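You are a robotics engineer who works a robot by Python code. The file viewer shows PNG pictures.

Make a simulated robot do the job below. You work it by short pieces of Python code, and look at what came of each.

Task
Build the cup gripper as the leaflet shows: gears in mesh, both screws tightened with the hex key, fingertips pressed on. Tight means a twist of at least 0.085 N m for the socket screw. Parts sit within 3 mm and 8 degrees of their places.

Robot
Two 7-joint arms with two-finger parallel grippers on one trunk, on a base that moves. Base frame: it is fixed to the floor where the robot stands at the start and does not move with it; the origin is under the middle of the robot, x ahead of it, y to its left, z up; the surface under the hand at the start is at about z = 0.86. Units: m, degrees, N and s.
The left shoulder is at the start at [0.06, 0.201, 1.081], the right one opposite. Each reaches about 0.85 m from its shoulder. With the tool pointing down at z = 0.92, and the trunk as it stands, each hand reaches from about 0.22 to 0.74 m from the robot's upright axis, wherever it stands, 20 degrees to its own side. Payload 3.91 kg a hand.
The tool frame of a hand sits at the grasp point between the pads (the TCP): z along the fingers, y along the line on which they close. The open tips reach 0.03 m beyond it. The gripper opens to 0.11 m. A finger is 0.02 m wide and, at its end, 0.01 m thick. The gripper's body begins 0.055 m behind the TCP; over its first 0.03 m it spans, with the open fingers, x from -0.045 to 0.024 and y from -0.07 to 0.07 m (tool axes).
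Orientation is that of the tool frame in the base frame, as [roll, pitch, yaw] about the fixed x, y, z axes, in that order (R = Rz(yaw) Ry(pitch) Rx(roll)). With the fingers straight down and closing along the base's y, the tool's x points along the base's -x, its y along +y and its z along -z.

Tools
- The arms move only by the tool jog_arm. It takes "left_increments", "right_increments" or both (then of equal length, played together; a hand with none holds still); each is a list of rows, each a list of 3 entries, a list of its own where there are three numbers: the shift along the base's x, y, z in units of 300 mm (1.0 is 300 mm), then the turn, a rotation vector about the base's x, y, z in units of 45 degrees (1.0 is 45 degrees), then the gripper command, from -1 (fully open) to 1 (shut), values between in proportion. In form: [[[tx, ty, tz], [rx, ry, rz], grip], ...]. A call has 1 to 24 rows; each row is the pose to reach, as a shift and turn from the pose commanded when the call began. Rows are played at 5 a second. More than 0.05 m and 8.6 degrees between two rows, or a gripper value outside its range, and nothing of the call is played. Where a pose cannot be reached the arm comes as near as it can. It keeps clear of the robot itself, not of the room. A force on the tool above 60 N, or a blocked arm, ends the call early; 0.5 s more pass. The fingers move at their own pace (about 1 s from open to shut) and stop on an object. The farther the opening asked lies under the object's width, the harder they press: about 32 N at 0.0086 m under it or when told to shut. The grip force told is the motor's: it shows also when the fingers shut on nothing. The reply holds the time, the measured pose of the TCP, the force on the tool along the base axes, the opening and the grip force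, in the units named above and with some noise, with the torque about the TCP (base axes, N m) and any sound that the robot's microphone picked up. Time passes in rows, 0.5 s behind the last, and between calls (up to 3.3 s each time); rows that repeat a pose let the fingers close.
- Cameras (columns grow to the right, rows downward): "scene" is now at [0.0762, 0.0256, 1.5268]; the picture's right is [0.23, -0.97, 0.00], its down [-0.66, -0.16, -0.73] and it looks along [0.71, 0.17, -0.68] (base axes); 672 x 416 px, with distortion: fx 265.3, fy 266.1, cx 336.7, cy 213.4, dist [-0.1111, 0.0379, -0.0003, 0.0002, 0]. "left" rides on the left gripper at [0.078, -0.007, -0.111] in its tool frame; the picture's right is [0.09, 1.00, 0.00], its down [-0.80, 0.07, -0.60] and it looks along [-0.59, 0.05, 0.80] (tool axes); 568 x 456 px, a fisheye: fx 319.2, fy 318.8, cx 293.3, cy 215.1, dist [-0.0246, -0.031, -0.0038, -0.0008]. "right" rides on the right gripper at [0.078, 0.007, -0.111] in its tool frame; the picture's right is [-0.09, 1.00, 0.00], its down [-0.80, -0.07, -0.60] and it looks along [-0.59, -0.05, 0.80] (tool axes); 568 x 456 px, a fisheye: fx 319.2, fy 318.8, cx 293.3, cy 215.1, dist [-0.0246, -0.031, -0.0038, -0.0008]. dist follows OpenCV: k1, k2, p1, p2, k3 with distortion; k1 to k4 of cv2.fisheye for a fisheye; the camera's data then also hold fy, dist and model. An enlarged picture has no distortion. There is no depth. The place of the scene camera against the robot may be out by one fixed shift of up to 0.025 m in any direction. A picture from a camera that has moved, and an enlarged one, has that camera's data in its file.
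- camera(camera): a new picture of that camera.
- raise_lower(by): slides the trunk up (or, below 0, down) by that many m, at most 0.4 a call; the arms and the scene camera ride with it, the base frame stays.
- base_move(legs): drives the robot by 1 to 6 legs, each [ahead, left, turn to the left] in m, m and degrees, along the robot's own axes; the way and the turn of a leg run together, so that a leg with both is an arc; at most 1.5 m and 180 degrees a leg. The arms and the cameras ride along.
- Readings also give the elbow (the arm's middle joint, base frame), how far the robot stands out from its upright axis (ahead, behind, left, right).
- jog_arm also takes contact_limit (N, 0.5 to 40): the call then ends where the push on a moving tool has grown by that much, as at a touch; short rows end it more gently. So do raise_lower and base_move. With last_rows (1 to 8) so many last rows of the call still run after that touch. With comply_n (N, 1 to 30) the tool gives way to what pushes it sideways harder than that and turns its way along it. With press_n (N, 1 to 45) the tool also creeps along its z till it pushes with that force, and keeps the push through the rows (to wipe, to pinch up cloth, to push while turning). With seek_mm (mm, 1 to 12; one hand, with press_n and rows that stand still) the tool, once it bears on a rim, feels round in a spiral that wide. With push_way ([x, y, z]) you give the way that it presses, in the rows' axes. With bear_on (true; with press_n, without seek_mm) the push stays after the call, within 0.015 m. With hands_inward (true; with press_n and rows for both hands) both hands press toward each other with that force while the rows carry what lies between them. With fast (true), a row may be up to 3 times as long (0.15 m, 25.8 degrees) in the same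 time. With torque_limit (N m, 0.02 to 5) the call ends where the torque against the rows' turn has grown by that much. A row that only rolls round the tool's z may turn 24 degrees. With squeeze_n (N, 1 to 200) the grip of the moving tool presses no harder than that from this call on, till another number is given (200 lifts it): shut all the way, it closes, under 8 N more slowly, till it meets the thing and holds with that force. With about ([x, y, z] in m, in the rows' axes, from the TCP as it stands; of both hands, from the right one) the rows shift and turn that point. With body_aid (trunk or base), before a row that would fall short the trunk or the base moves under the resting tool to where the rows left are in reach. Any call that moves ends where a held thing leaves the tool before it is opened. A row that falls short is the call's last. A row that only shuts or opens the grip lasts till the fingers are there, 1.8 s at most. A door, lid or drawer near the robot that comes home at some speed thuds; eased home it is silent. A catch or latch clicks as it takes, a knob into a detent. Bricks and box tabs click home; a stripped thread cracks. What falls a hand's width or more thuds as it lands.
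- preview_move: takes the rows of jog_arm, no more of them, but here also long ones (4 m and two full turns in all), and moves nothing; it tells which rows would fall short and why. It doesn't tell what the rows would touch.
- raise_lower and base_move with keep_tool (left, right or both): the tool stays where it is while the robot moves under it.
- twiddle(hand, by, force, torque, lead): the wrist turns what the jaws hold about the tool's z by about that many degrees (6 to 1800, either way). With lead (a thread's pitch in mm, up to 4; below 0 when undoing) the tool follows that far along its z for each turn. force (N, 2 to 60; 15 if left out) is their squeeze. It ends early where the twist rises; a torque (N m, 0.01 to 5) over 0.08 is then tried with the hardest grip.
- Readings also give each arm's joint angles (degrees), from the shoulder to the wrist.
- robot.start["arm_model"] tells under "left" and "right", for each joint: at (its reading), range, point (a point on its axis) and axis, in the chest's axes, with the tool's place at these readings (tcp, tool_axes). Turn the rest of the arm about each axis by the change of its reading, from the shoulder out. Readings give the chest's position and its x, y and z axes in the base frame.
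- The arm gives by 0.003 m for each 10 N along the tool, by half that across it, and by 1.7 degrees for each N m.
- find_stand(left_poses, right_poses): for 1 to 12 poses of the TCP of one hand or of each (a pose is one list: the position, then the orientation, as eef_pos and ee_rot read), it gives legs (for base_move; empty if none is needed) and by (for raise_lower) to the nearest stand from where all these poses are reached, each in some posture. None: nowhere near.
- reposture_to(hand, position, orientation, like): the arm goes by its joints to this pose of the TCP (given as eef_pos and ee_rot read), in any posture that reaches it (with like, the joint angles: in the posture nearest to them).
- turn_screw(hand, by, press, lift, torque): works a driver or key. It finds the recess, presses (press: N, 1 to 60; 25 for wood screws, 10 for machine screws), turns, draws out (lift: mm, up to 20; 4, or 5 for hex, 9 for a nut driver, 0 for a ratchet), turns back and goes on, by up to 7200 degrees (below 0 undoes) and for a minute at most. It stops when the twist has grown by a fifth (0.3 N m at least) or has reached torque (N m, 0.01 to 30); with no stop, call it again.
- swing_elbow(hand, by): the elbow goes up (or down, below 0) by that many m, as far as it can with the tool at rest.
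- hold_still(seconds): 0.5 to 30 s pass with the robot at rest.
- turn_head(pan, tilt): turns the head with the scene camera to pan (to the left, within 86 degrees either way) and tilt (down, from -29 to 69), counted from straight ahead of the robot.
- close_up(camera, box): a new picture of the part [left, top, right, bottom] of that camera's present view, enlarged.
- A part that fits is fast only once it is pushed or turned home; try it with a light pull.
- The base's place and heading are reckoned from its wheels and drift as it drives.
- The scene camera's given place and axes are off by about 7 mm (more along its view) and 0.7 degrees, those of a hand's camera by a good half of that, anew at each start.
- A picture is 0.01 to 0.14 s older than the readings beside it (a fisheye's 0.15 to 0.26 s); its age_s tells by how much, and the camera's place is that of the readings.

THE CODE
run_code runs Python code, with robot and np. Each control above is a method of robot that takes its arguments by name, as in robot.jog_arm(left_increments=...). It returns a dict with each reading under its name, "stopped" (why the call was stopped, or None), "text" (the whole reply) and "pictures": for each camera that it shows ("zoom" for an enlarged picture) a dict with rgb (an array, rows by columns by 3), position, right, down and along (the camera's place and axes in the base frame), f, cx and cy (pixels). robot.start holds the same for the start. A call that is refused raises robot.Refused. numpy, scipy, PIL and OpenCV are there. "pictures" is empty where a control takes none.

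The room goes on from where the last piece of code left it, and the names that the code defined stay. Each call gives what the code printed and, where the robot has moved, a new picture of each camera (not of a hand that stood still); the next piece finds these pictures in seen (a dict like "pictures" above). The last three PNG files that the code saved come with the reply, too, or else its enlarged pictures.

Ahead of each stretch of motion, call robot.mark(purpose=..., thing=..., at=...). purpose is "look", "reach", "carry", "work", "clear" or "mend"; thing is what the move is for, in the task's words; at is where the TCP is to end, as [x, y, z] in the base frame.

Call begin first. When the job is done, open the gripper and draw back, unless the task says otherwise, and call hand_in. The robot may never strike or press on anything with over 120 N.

Request:
begin()

```text
The code runs in /workdir/runs/start0.
t: 0.0
left_eef_pos: [0.3573, 0.2647, 1.1973]
left_ee_rot: [180.0, -0.1, 179.9]
left_wrist_force: [0.5, 0.1, 0.4]
left_moment: [0.02, 0.05, 0.0]
left_grip_width: 0.11
left_gripper_force: 0.0
left_joint angles: [-8.1, -1.8, 1.5, 94.3, -19.7, 91.0, 9.9]
left_elbow: [0.0477, 0.3185, 1.3979]
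right_eef_pos: [0.3735, -0.05, 1.1319]
right_ee_rot: [-180.0, -0.1, 179.9]
right_wrist_force: [-0.3, -0.5, 0.0]
right_moment: [-0.02, 0.0, 0.03]
right_grip_width: 0.11
right_gripper_force: 0.1
right_joint angles: [-38.7, 18.1, -3.0, 97.0, -15.6, 77.4, 40.9]
right_elbow: [0.1419, -0.2487, 1.4052]
trunk travel left (down, up): [-0.525, 0.065]
robot x, y, heading: [0.0006, 0.0016, 0.0]
stands out: [0.426, 0.287, 0.386, 0.319]
chest position: [0.0004, 0.0007, 1.0812]
chest axes: [[1.0, 0.0, -0.0012], [0.0, 1.0, -0.0005], [0.0012, 0.0005, 1.0]]
head pan, tilt: [13.4, 42.8]
at 0 s; pictures: scene, right, left
```

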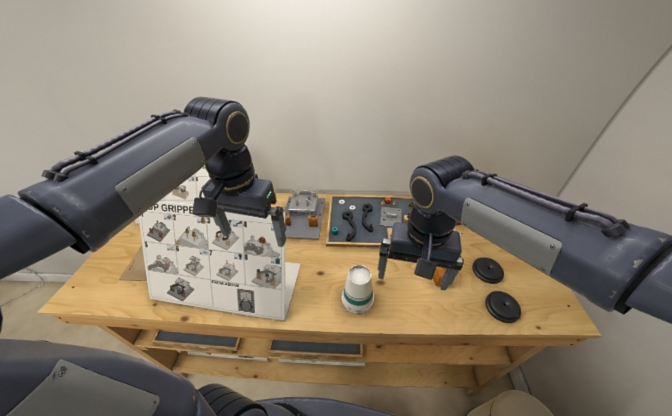

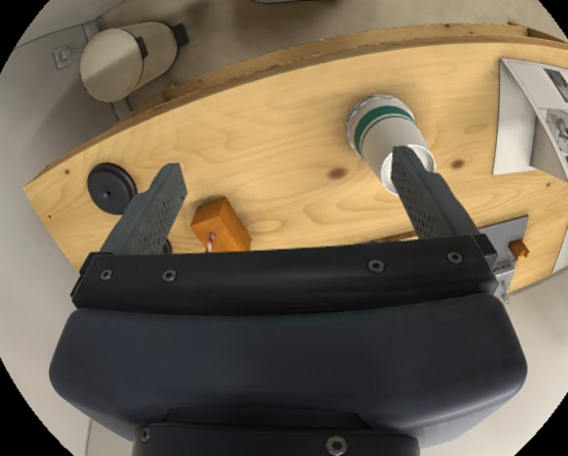

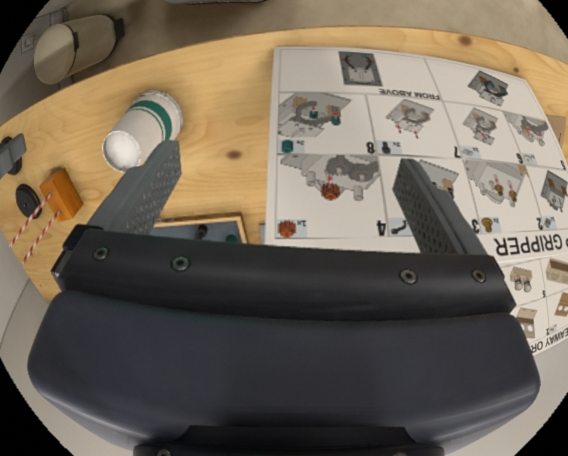

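```python
from PIL import Image
import cv2, os
print(robot.start.keys())
print(robot.start['pictures']['scene'].keys())
def save(p,name):
    Image.fromarray(p['rgb']).save(name)
r=robot.close_up(camera='scene',box=[135,190,295,330]); print(r['text']); save(r['pictures']['zoom'],'a.png')
print({k:v for k,v in r['pictures']['zoom'].items() if k!='rgb'}, r['pictures']['zoom']['rgb'].shape)
r=robot.close_up(camera='scene',box=[275,175,420,260]); save(r['pictures']['zoom'],'b.png')
r=robot.close_up(camera='left',box=[270,40,568,260]); save(r['pictures']['zoom'],'c.png')
print(robot.start['arm_model'])
```

```text
dict_keys(['stopped', 'text', 't', 'left_eef_pos', 'left_ee_rot', 'left_wrist_force', 'left_moment', 'left_grip_width', 'left_gripper_force', 'left_joint angles', 'left_elbow', 'right_eef_pos', 'right_ee_rot', 'right_wrist_force', 'right_moment', 'right_grip_width', 'right_gripper_force', 'right_joint angles', 'right_elbow', 'trunk travel left (down, up)', 'robot x, y, heading', 'stands out', 'chest position', 'chest axes', 'head pan, tilt', 'pictures', 'arm_model'])
dict_keys(['position', 'right', 'down', 'along', 'f', 'cx', 'cy', 'fy', 'dist', 'model', 'age_s', 'rgb'])
2.78 times; it has an f, cx and cy of its own
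{'position': array([0.0762, 0.0256, 1.5268]), 'right': array([ 2.315e-01, -9.728e-01,  2.000e-04]), 'down': array([-0.6619, -0.1577, -0.7328]), 'along': array([ 0.7129,  0.1695, -0.6805]), 'f': 737.7, 'cx': 695.3, 'cy': 68.5, 'age_s': 0.054} (416, 672, 3)
{'left': {'at': [-8.14, -1.82, 1.51, 94.28, -19.72, 90.96, 9.91], 'range': [[-129.0, 129.0], [-84.0, 118.0], [-147.0, 147.0], [2.0, 152.0], [-164.0, 164.0], [-115.0, 115.0], [-172.0, 172.0]], 'point': [[0.0589, 0.1458, -0.1508], [0.0587, 0.2009, 0.0004], [0.0554, 0.236, 0.0955], [0.0477, 0.318, 0.3173], [0.146, 0.3008, 0.3191], [0.355, 0.2643, 0.3229], [0.3551, 0.2644, 0.2529]], 'axis': [[-0.0011, 0.3425, 0.9396], [0.142, 0.9301, -0.3388], [0.0325, -0.3465, -0.9375], [0.168, 0.9265, -0.3366], [-0.9849, 0.172, -0.0181], [0.172, 0.9851, 0.0008], [-0.0014, -0.0005, 1.0]], 'slides': [False, False, False, False, False, False, False], 'tcp': [0.3553, 0.2644, 0.1179], 'tool_axes': [[-1.0, 0.0, -0.0014], [0.0, 1.0, 0.0005], [0.0014, 0.0005, -1.0]]}, 'right': {'at': [-38.74, 18.11, -3.0, 96.95, -15.61, 77.44, 40.89], 'range': [[-129.0, 129.0], [-84.0, 118.0], [-147.0, 147.0], [2.0, 152.0], [-164.0, 164.0], [-115.0, 115.0], [-172.0, 172.0]], 'point': [[0.0589, -0.1467, -0.151], [0.0587, -0.2019, 0.0002], [0.0832, -0.2165, 0.0975], [0.1402, -0.2505, 0.3246], [0.214, -0.1867, 0.303], [0.3706, -0.0511, 0.2572], [0.3707, -0.0511, 0.1872]], 'axis': [[0.0011, 0.3434, -0.9392], [-0.6262, 0.7325, 0.267], [0.2413, -0.1437, 0.9598], [-0.5866, 0.7663, 0.2621], [0.7383, 0.639, -0.2161], [-0.6545, 0.756, -0.0006], [0.0015, 0.0005, -1.0]], 'slides': [False, False, False, False, False, False, False], 'tcp': [0.3709, -0.051, 0.0522], 'tool_axes': [[-1.0, 0.0, -0.0015], [0.0, 1.0, 0.0005], [0.0015, 0.0005, -1.0]]}}
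at 0 s; pictures: a.png, b.png, c.png
```

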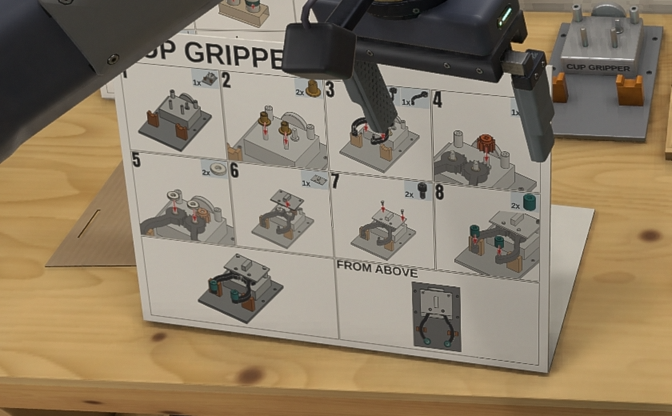

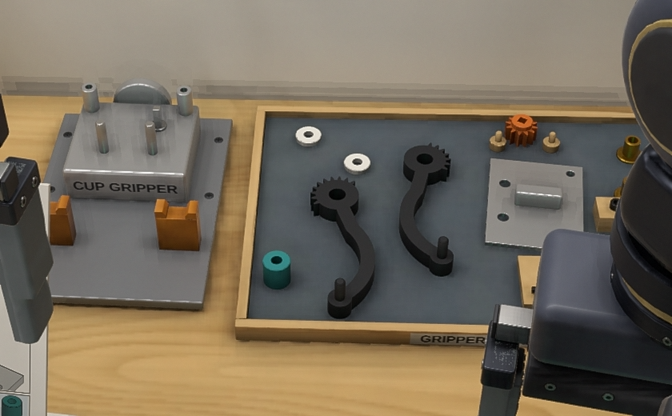

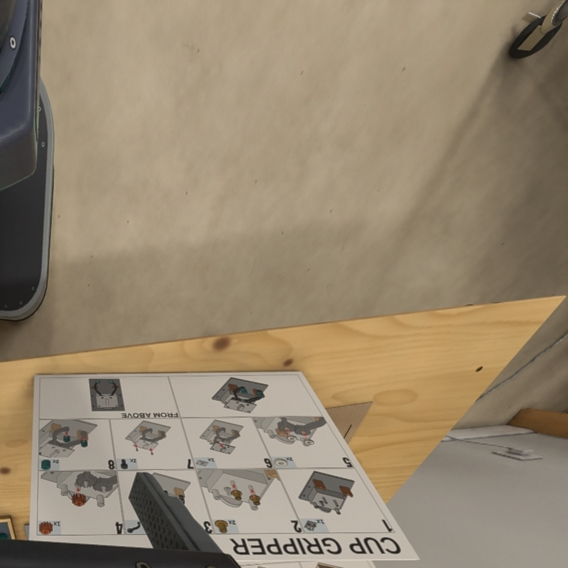

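```python
def zoom(cam,box,name=None,rot=False,scale=1):
    r=robot.close_up(camera=cam,box=[float(b) for b in box]); p=r['pictures']['zoom']
    if name:
        im=Image.fromarray(p['rgb'])
        if rot: im=im.rotate(180)
        if scale!=1: im=im.resize((int(im.width*scale),int(im.height*scale)),Image.LANCZOS)
        im.save(name)
    return p
p=zoom('scene',[140,205,215,252],'a.png',scale=2)
p=zoom('scene',[205,210,285,260],'b.png',scale=2)
p=zoom('scene',[140,240,215,287],'c.png',scale=2)
print(p['f'])
```

```text
2106.4
at 0 s; pictures: a.png, b.png, c.png
```

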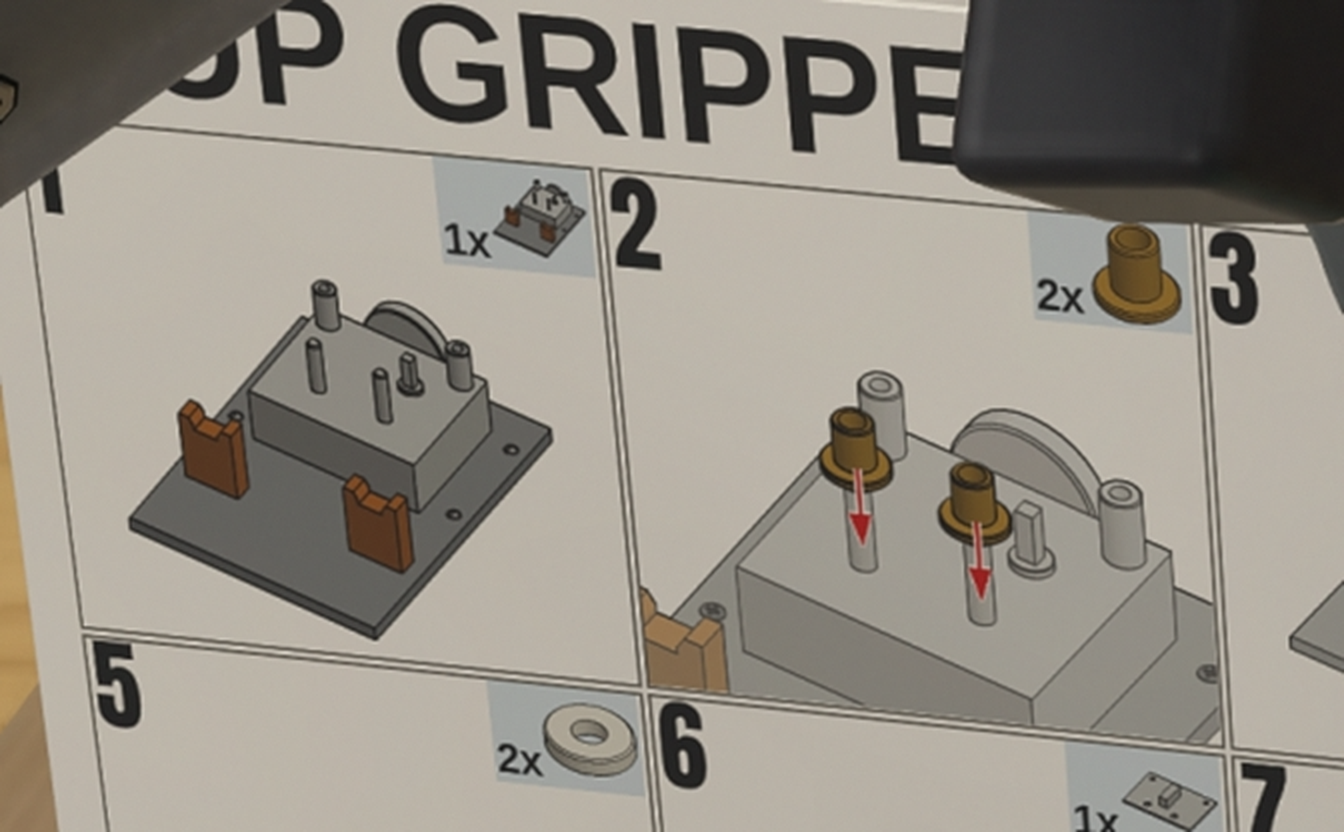

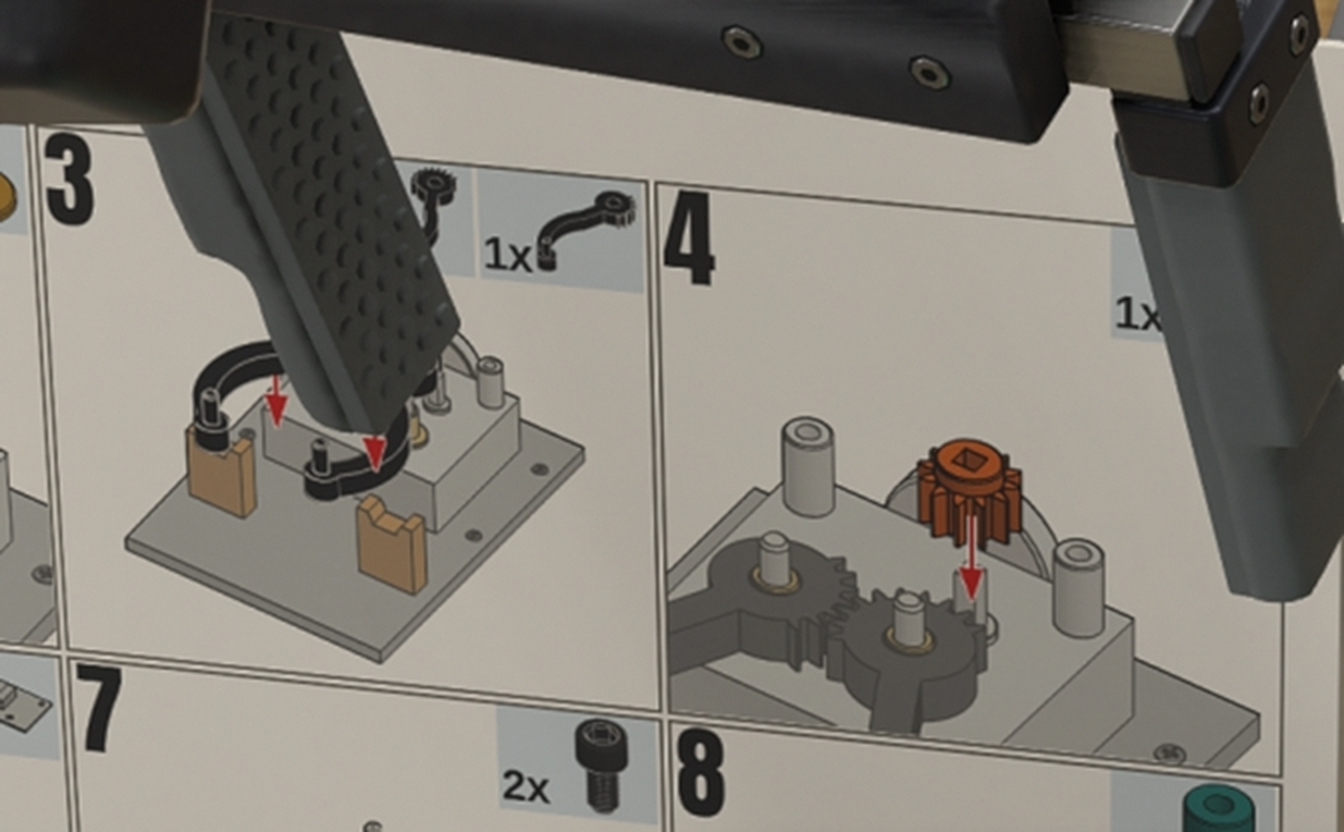

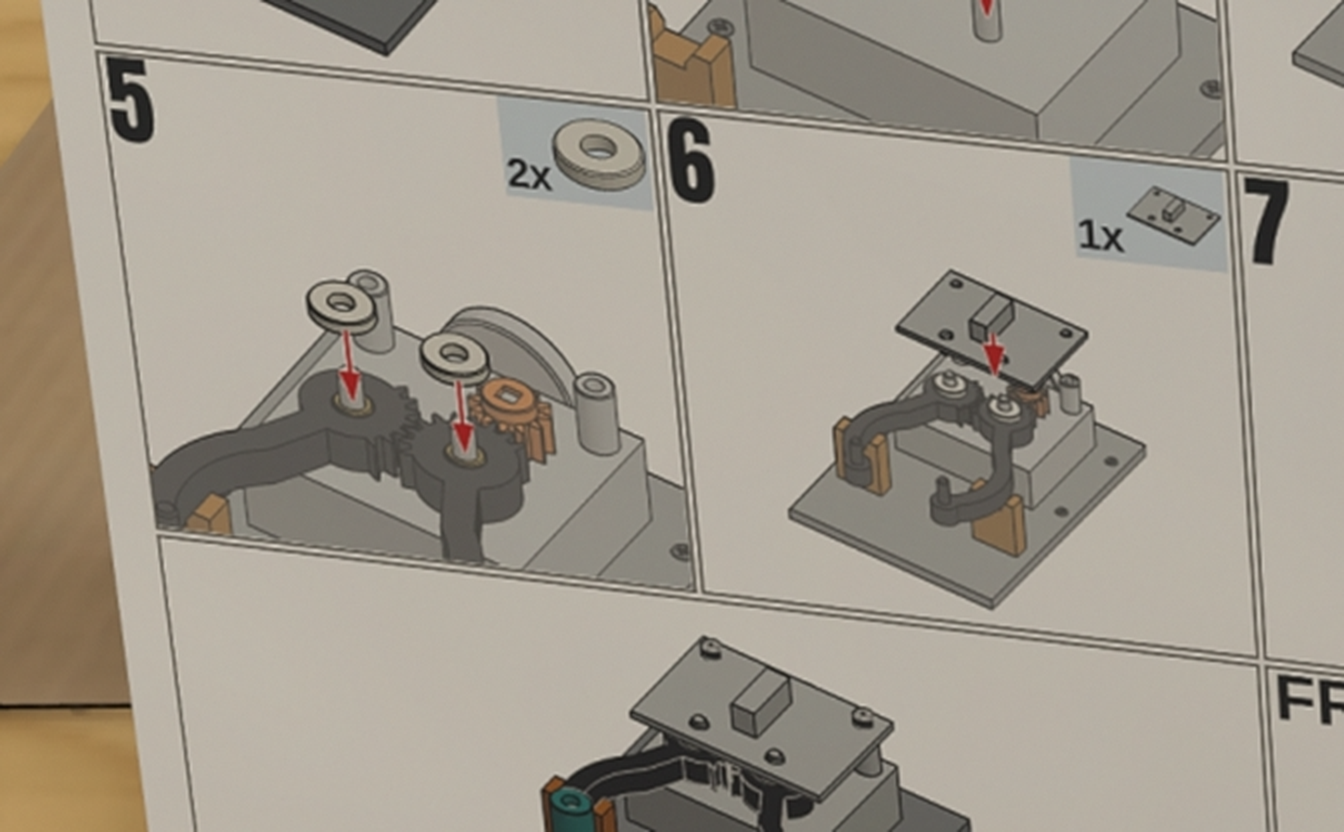

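```python
p=zoom('scene',[207,245,282,292],'a.png',scale=2)
p=zoom('scene',[150,272,210,309],'b.png',scale=2)
p=zoom('scene',[215,280,275,318],'c.png',scale=2)
```

```text
at 0 s; pictures: a.png, b.png, c.png
```

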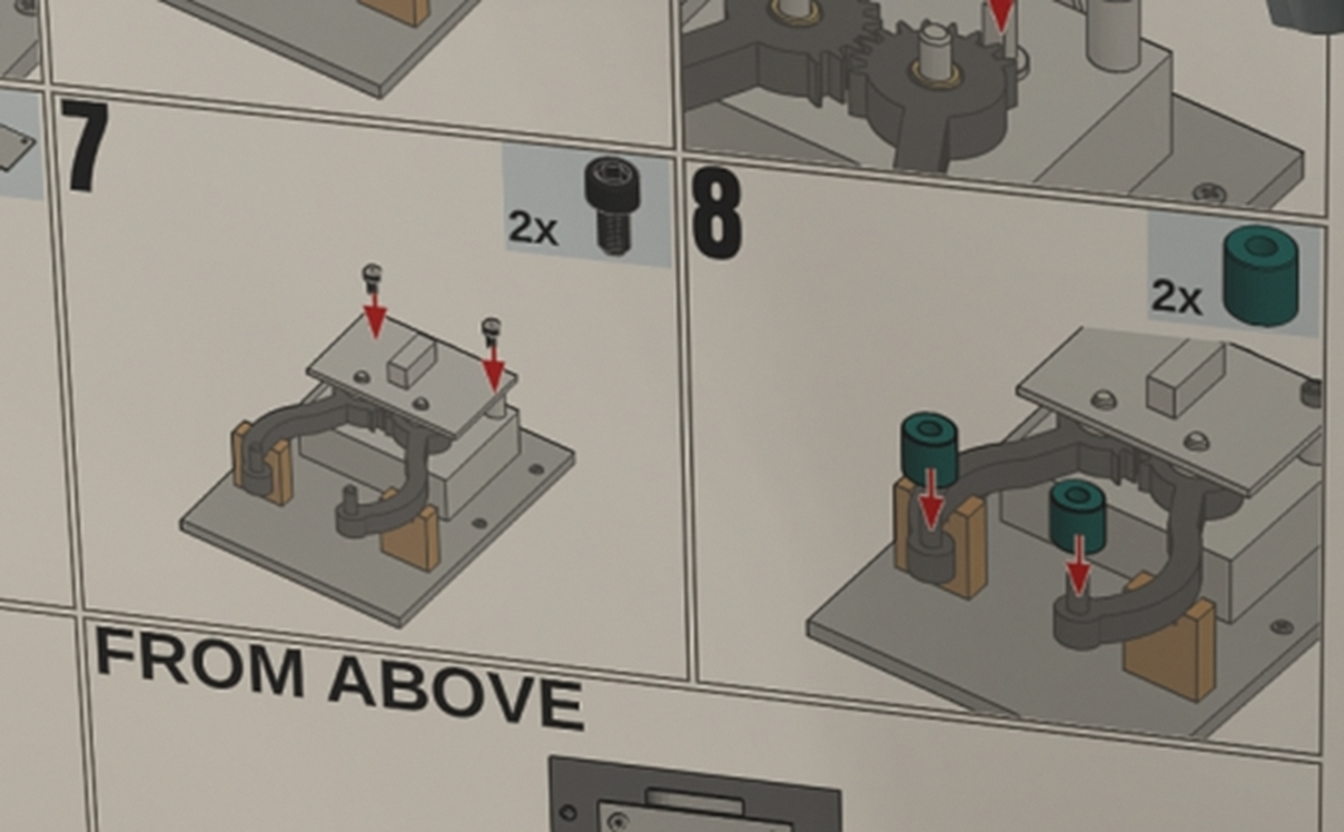

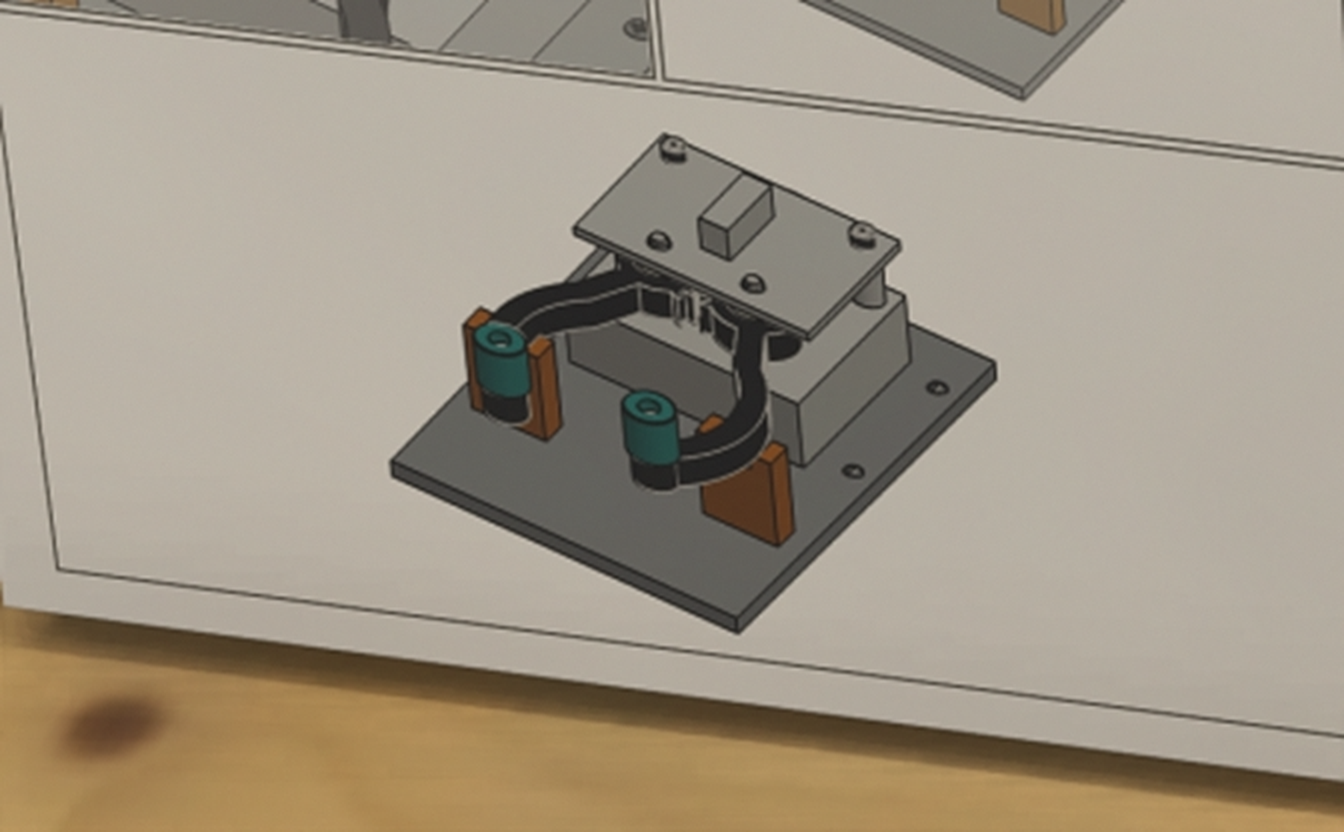

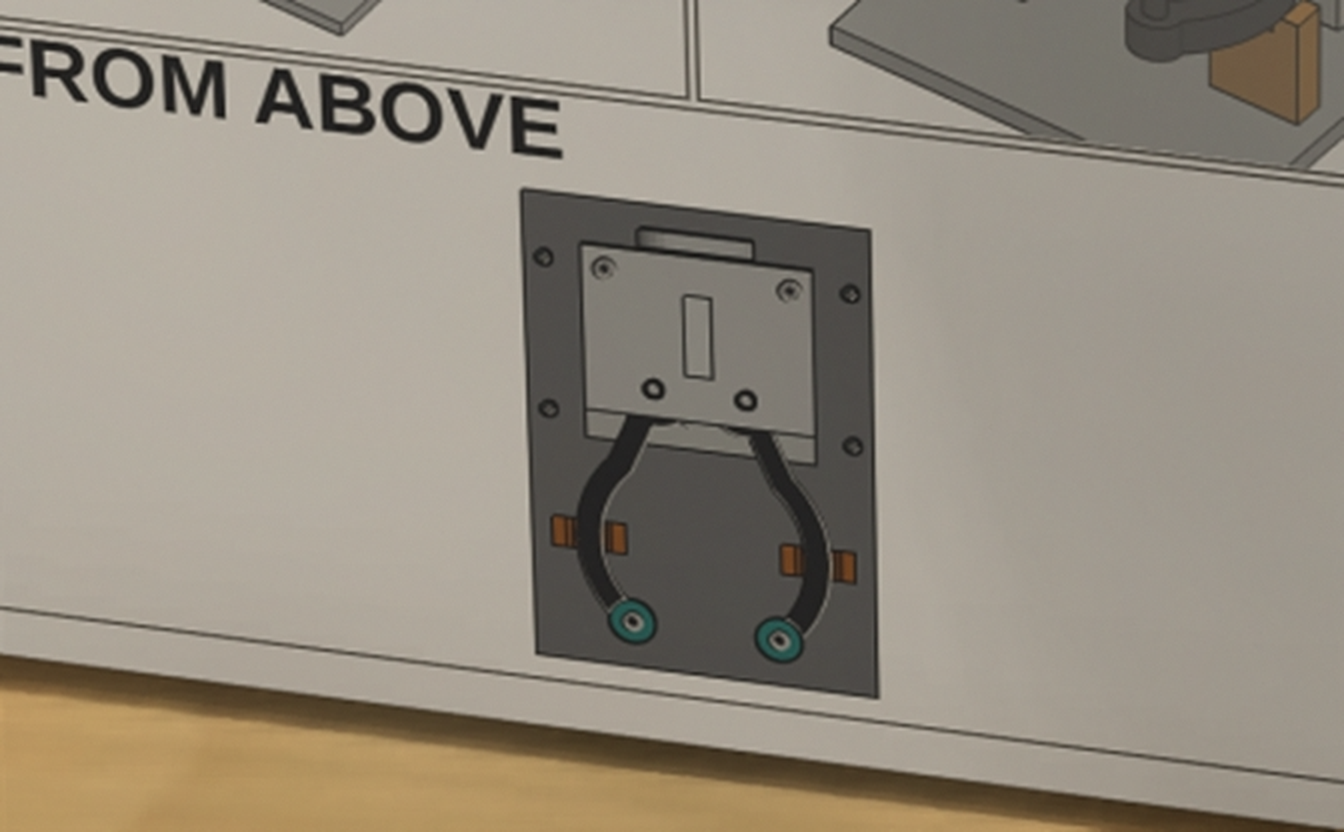

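```python
p=zoom('scene',[275,185,350,245],'a.png',scale=2)
p=zoom('scene',[325,190,400,250],'b.png',scale=2)
p=zoom('scene',[365,190,425,240],'c.png',scale=2)
```

```text
at 0 s; pictures: a.png, b.png, c.png
```

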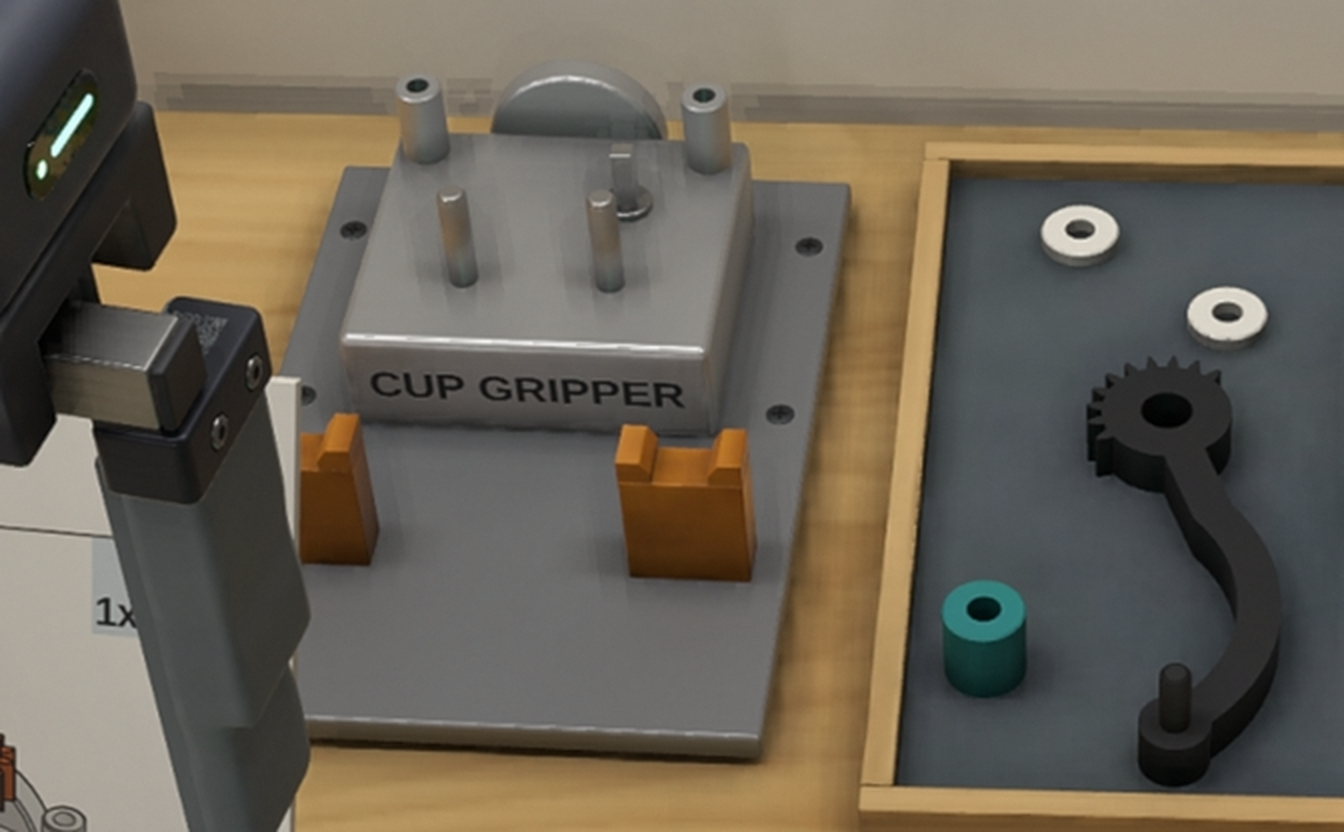

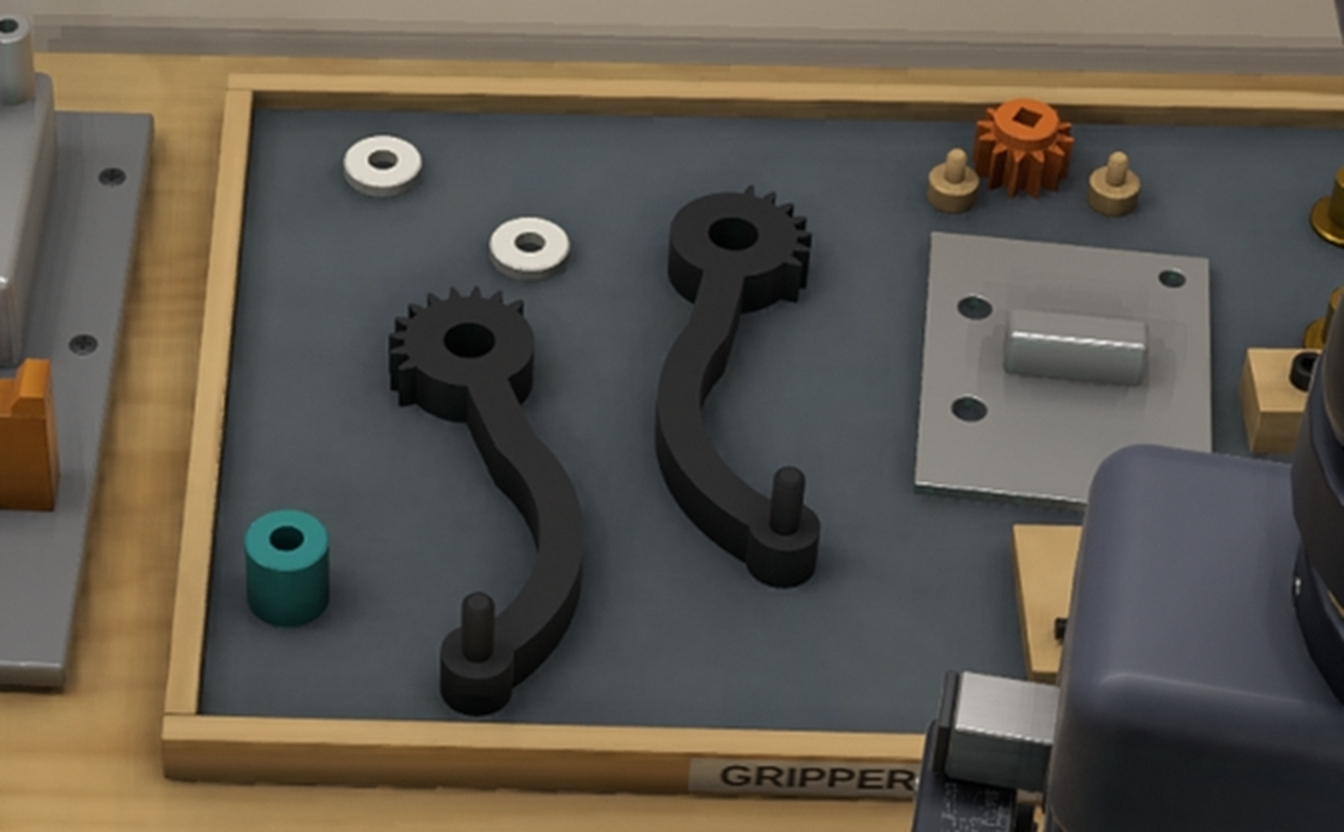

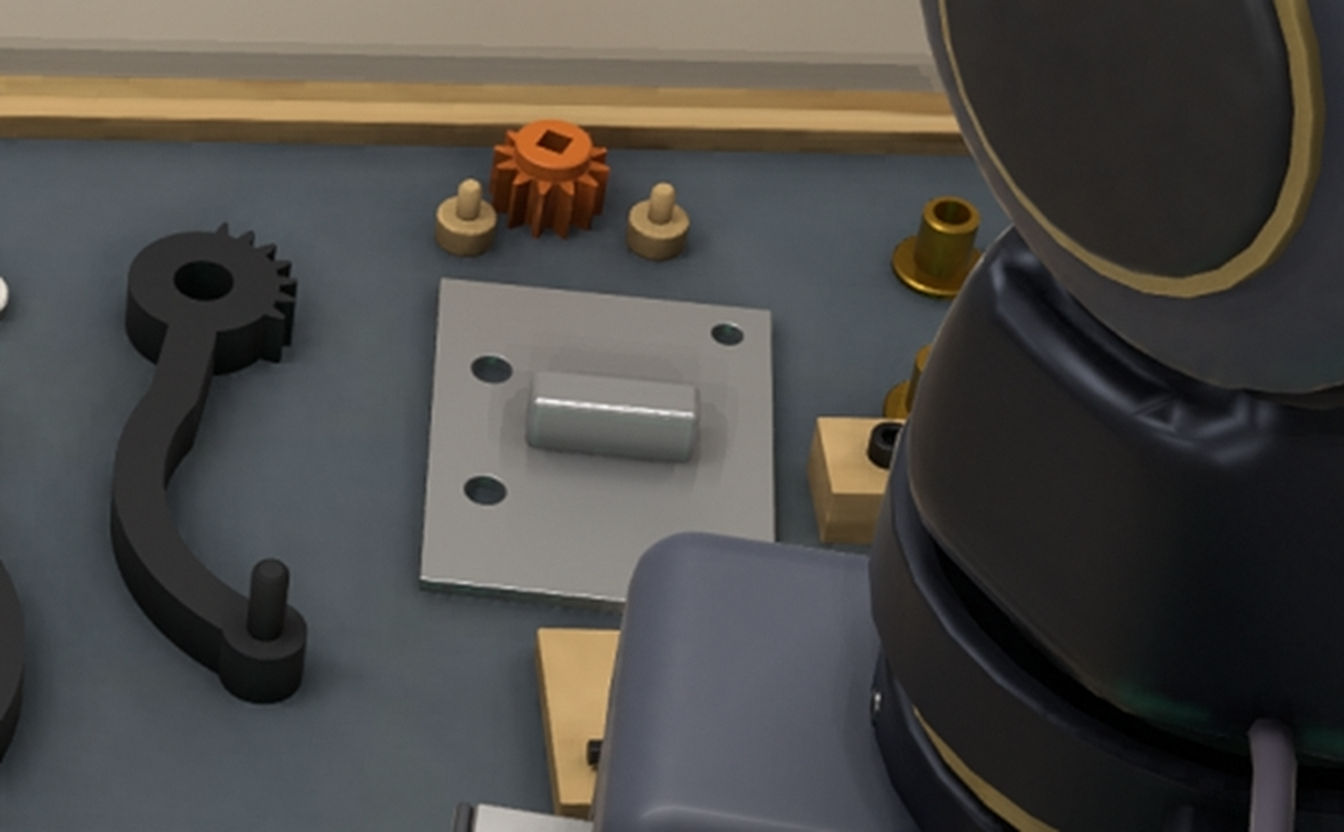

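```python
from scipy.spatial.transform import Rotation as Rot
np.set_printoptions(precision=4,suppress=True,linewidth=160)
def ray(p,u,v):
    K=np.array([[p['f'],0,p['cx']],[0,p.get('fy',p['f']),p['cy']],[0,0,1.]])
    pt=np.array([[[u,v]]],float)
    if 'dist' in p and p.get('dist') is not None:
        if 'fish' in str(p.get('model')):
            n=cv2.fisheye.undistortPoints(pt,K,np.array(p['dist'],float))[0,0]
        else:
            n=cv2.undistortPoints(pt,K,np.array(p['dist'],float))[0,0]
    else:
        n=np.array([(u-p['cx'])/p['f'],(v-p['cy'])/p['f']])
    d=np.array(p['right'])*n[0]+np.array(p['down'])*n[1]+np.array(p['along'])
    return np.array(p['position']),d/np.linalg.norm(d)
def onz(p,u,v,z):
    o,d=ray(p,u,v); return o+d*(z-o[2])/d[2]
def proj(p,X):
    X=np.atleast_2d(np.array(X,float))-np.array(p['position'])
    c=np.stack([X@np.array(p['right']),X@np.array(p['down']),X@np.array(p['along'])],1)
    K=np.array([[p['f'],0,p['cx']],[0,p.get('fy',p['f']),p['cy']],[0,0,1.]])
    if p.get('dist') is not None:
        if 'fish' in str(p.get('model')):
            return cv2.fisheye.projectPoints(c[None],np.zeros(3),np.zeros(3),K,np.array(p['dist'],float))[0][0]
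        return cv2.projectPoints(c,np.zeros(3),np.zeros(3),K,np.array(p['dist'],float))[0][:,0]
    return c[:,:2]/c[:,2:]*p['f']+np.array([p['cx'],p['cy']])
S0=robot.start['pictures']['scene']
print(S0['model'],robot.start['pictures']['right']['model'])
pa=zoom('scene',[275,185,350,245]);pb=zoom('scene',[325,190,400,250]);pc=zoom('scene',[365,190,425,240])
for n,p,u,v,z in [('plateFR',pa,760,757,.86),('plateBR',pa,850,185,.868),('plateBL',pa,345,168,.868),('pinLbase',pa,462,278,.9),('pinRbase',pa,610,284,.9),
  ('trayFL',pb,163,778,.86),('trayBL',pb,228,75,.875),('w1',pb,383,160,.868),('w2',pb,529,243,.868),('tip1',pb,287,600,.864),('fR',pb,469,340,.876),('fL',pb,733,233,.876),('pinion',pb,1025,165,.864),('bush',pc,940,265,.866),('cover',pc,612,420,.875)]:
    print(n,onz(p,u/2,v/2,z))
for n,u,v,z in [('tableFL',38,311,.86),('tableFR',600,338,.86),('cup',358,305,.86),('cuptop',359,274,.99),('leafFR',285,320,.86),('leafFL',150,299,.86),('leafBR',299,263,.86),('lid',503,306,.865),('lid2',487,270,.865),('orange',445,280,.88)]:
    print(n,onz(S0,u,v,z))
p=zoom('right',[70,130,300,280],'a.png',rot=True)
p=zoom('left',[0,130,200,280],'b.png',rot=True)
p=zoom('scene',[400,200,560,330],'c.png',scale=1.5)
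```

```text
radial fisheye
plateFR [0.6353 0.2204 0.86  ]
plateBR [0.8399 0.2533 0.868 ]
plateBL [0.8141 0.3943 0.868 ]
pinLbase [0.7428 0.3305 0.9   ]
pinRbase [0.7495 0.2923 0.9   ]
trayFL [0.6132 0.1895 0.86  ]
trayBL [0.8541 0.2351 0.875 ]
w1 [0.8361 0.1861 0.868 ]
w2 [0.8114 0.1401 0.868 ]
tip1 [0.672  0.1737 0.864 ]
fR [0.7615 0.1467 0.876 ]
fL [0.8191 0.0861 0.876 ]
pinion [0.8802 0.0122 0.864 ]
bush [ 0.8747 -0.0763  0.866 ]
cover [ 0.7952 -0.007   0.875 ]
tableFL [0.1891 0.9148 0.86  ]
tableFR [ 0.4717 -0.5826  0.86  ]
cup [0.4328 0.0507 0.86  ]
cuptop [0.4436 0.0579 0.99  ]
leafFR [0.3452 0.2287 0.86  ]
leafFL [0.3008 0.6291 0.86  ]
leafBR [0.5291 0.2531 0.86  ]
lid [ 0.5105 -0.3445  0.865 ]
lid2 [ 0.6283 -0.3186  0.865 ]
orange [ 0.5527 -0.1815  0.88  ]
at 0 s; pictures: a.png, b.png, c.png
```

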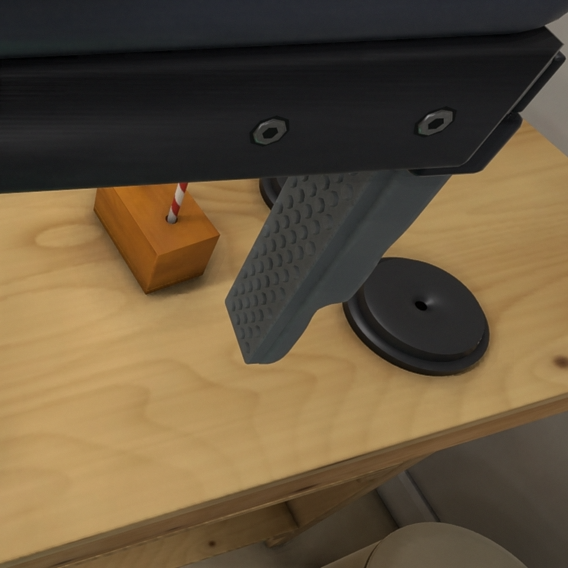

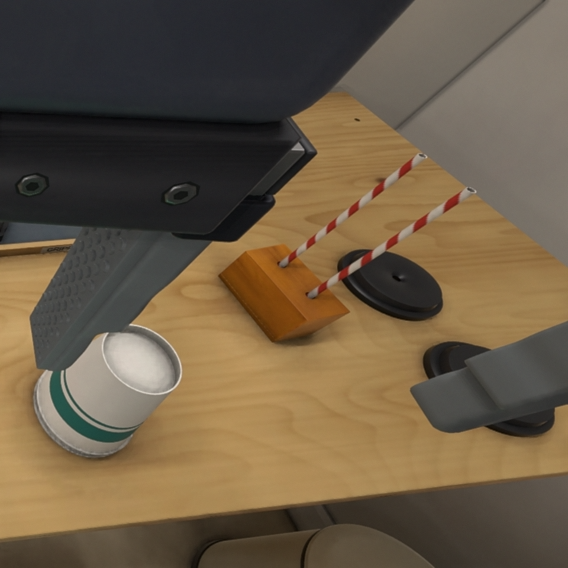

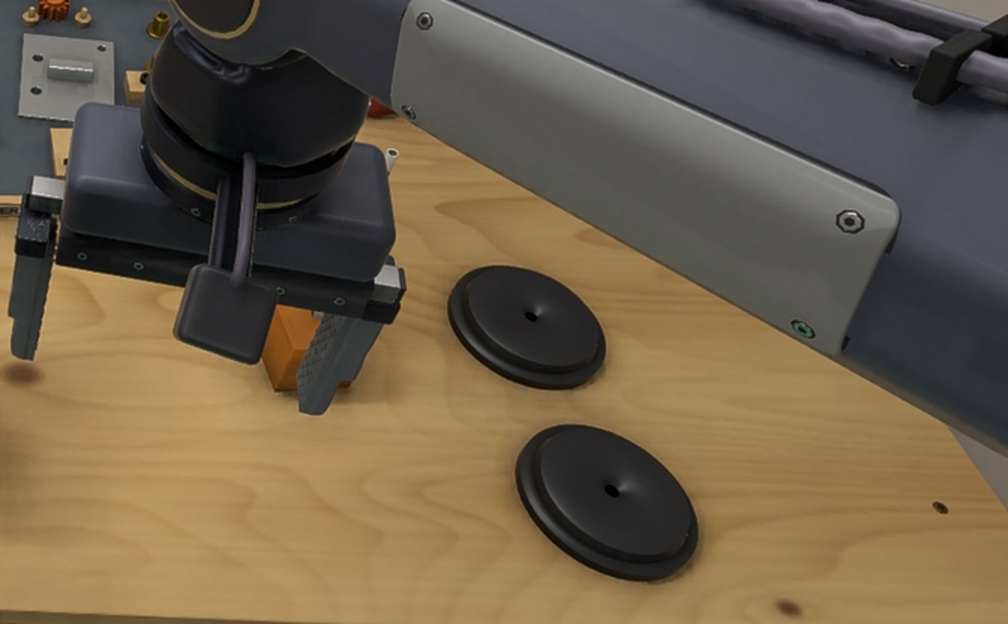

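```python
pL=zoom('left',[90,0,330,110],'a.png',rot=True,scale=1.5)
pR=zoom('right',[180,0,480,110],'b.png',rot=True,scale=1.5)
pS=zoom('scene',[130,300,560,416],'c.png',scale=1.5)
def P(x,y,z,yaw=180): return [x,y,z,180,0,yaw]
print(robot.find_stand(right_poses=[P(.88,.012,.9,190),P(.875,-.08,.9,190),P(.745,.33,.95,190),P(.80,.37,.98,190),P(.836,.186,.9,190),P(.67,.17,.9,190)]))
print(robot.find_stand(left_poses=[P(.88,.012,.9,190),P(.875,-.08,.9,190),P(.745,.33,.95,190),P(.80,.37,.98,190),P(.836,.186,.9,190),P(.67,.17,.9,190)]))
```

```text
{'stopped': None, 'text': 'legs: None\nby: None', 'legs': None, 'by': None, 'pictures': {}}
{'stopped': None, 'text': 'legs: None\nby: None', 'legs': None, 'by': None, 'pictures': {}}
at 0 s; pictures: scene, a.png, b.png, c.png
```

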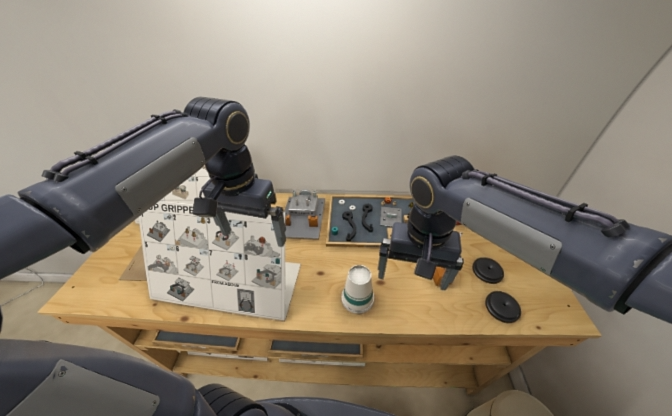

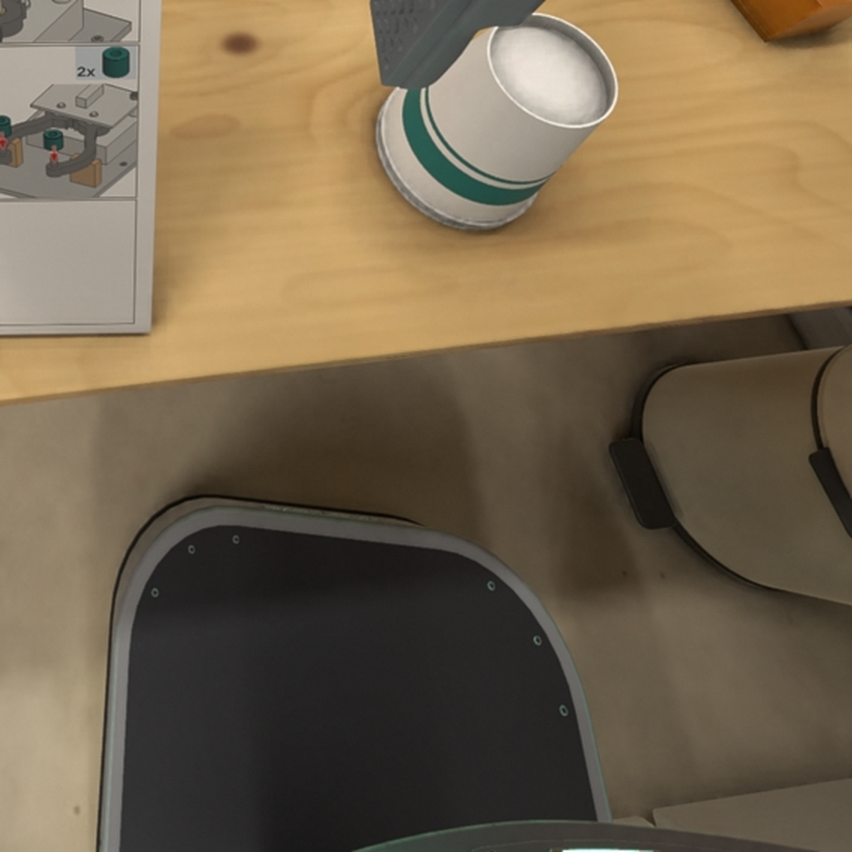

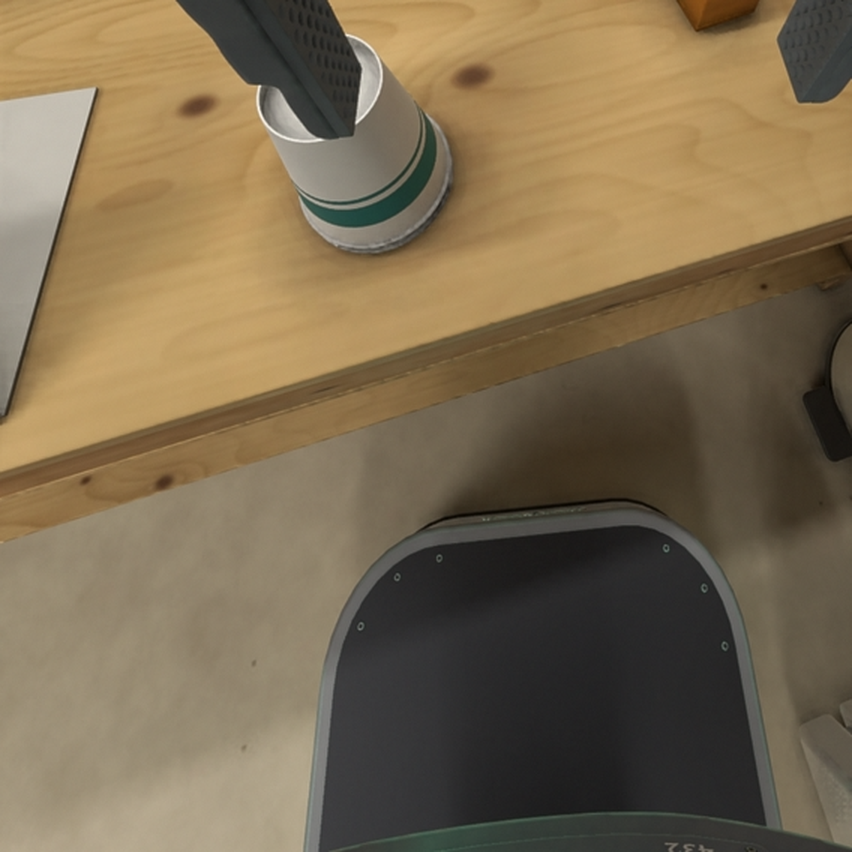

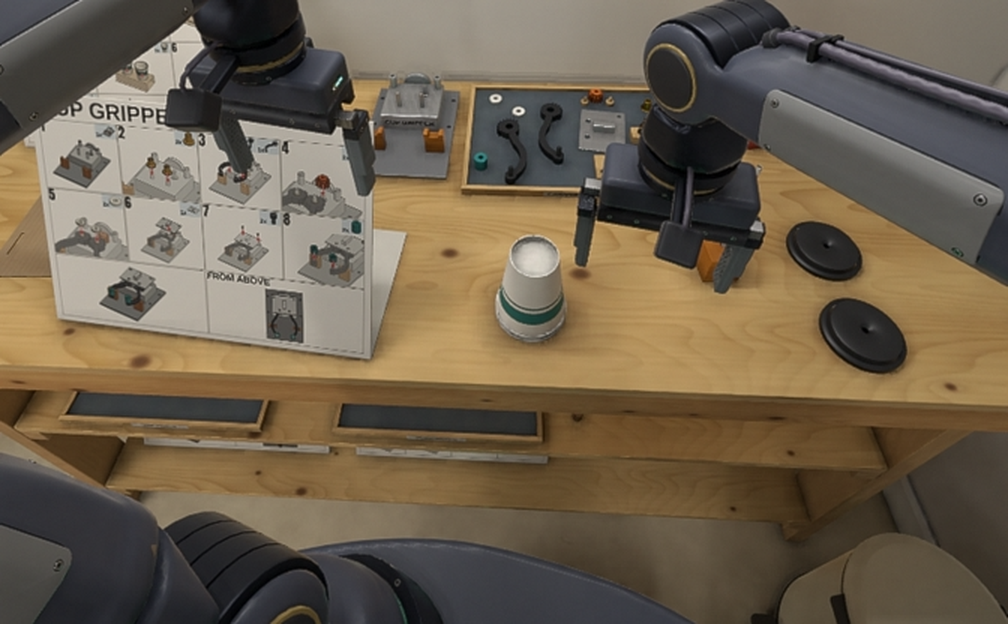

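```python
def tri(obs):
    A=np.zeros((3,3));b=np.zeros(3)
    for p,u,v in obs:
        o,d=ray(p,u,v);M=np.eye(3)-np.outer(d,d);A+=M;b+=M@o
    X=np.linalg.solve(A,b)
    res=[np.linalg.norm(np.cross(X-ray(p,u,v)[0],ray(p,u,v)[1])) for p,u,v in obs]
    return X,np.array(res)
def un(p,u,v,s=1.5):
    h,w=p['rgb'].shape[:2]; return (p,w-1-u/s,h-1-v/s)
for a,b in zip([(236,539),(191,549),(155,592),(491,585),(537,640),(563,710)],[(439,558),(397,577),(360,626),(666,548),(704,588),(724,646)]):
    print(tri([un(pL,*a),un(pR,*b)]))
print('front',onz(*un(pR,540,503),0.25),onz(*un(pR,540,503),0.1),onz(*un(pL,300,507),0.25),onz(*un(pL,300,507),0.1))
print('knot',tri([un(pL,240,42),un(pR,197,105),(pS,450/1.5,253/1.5)]))
print('leafcorner',tri([un(pL,151,332),un(pR,6,415),(pS,372/1.5,358/1.5)]))
print('edge',onz(*un(pL,10,402),.86),onz(*un(pL,840,303),.86),onz(*un(pR,10,469),.86),onz(*un(pR,840,219),.86))
print('shelf knots',tri([un(pR,164,483),(pS,301/1.5,491/1.5)]),tri([un(pR,86,481),(pS,259/1.5,473/1.5)]))
print('foot',tri([un(pR,825,289),(pS,792/1.5,540/1.5)]))
for q in ([P(.88,.012,.9,190)],[P(.745,.33,.95,190)],[P(.875,-.08,.9,190),P(.745,.33,.95,190)],[P(.875,-.08,.9,190)]):
    print(robot.find_stand(right_poses=q)['text'].replace('\n',' '),'|',robot.find_stand(left_poses=q)['text'].replace('\n',' '))
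```

```text
(array([0.2078, 0.1059, 0.2509]), array([0.0022, 0.0022]))
(array([0.1951, 0.1548, 0.2484]), array([0.0023, 0.0023]))
(array([0.1579, 0.1928, 0.2525]), array([0.0024, 0.0024]))
(array([ 0.1941, -0.1626,  0.2561]), array([0.0015, 0.0015]))
(array([ 0.1561, -0.1996,  0.2575]), array([0.0017, 0.0017]))
(array([ 0.1084, -0.2107,  0.2603]), array([0.0018, 0.0018]))
front [ 0.2498 -0.0165  0.25  ] [ 0.243  -0.0124  0.1   ] [0.2391 0.0335 0.25  ] [0.2333 0.0012 0.1   ]
knot (array([0.5083, 0.1832, 0.8545]), array([0.0041, 0.0021, 0.0057]))
leafcorner (array([0.3357, 0.2325, 0.8632]), array([0.01  , 0.0001, 0.0101]))
edge [0.2912 0.3089 0.86  ] [ 0.375 -0.135  0.86 ] [0.3131 0.2236 0.86  ] [ 0.3942 -0.2221  0.86  ]
shelf knots (array([0.31  , 0.4443, 0.2612]), array([0.0003, 0.0003])) (array([0.3195, 0.5386, 0.2634]), array([0.0015, 0.0015]))
foot (array([ 0.4705, -0.4898,  0.1696]), array([0.0082, 0.0082]))
legs: None by: None | legs: [[0.075, 0.0, 0.0], [0.0, 0.0, -90.0]] by: 0.0
legs: [[0.0, 0.225, 0.0], [0.0, 0.0, 90.0]] by: 0.0 | legs: [[0.0, 0.225, 0.0], [0.0, 0.0, -60.0]] by: 0.0
legs: None by: None | legs: [[0.075, 0.0, 0.0], [0.0, 0.0, -90.0]] by: 0.0
legs: None by: None | legs: [[0.075, 0.0, 0.0], [0.0, 0.0, -90.0]] by: 0.0
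at 0 s; pictures: scene
```

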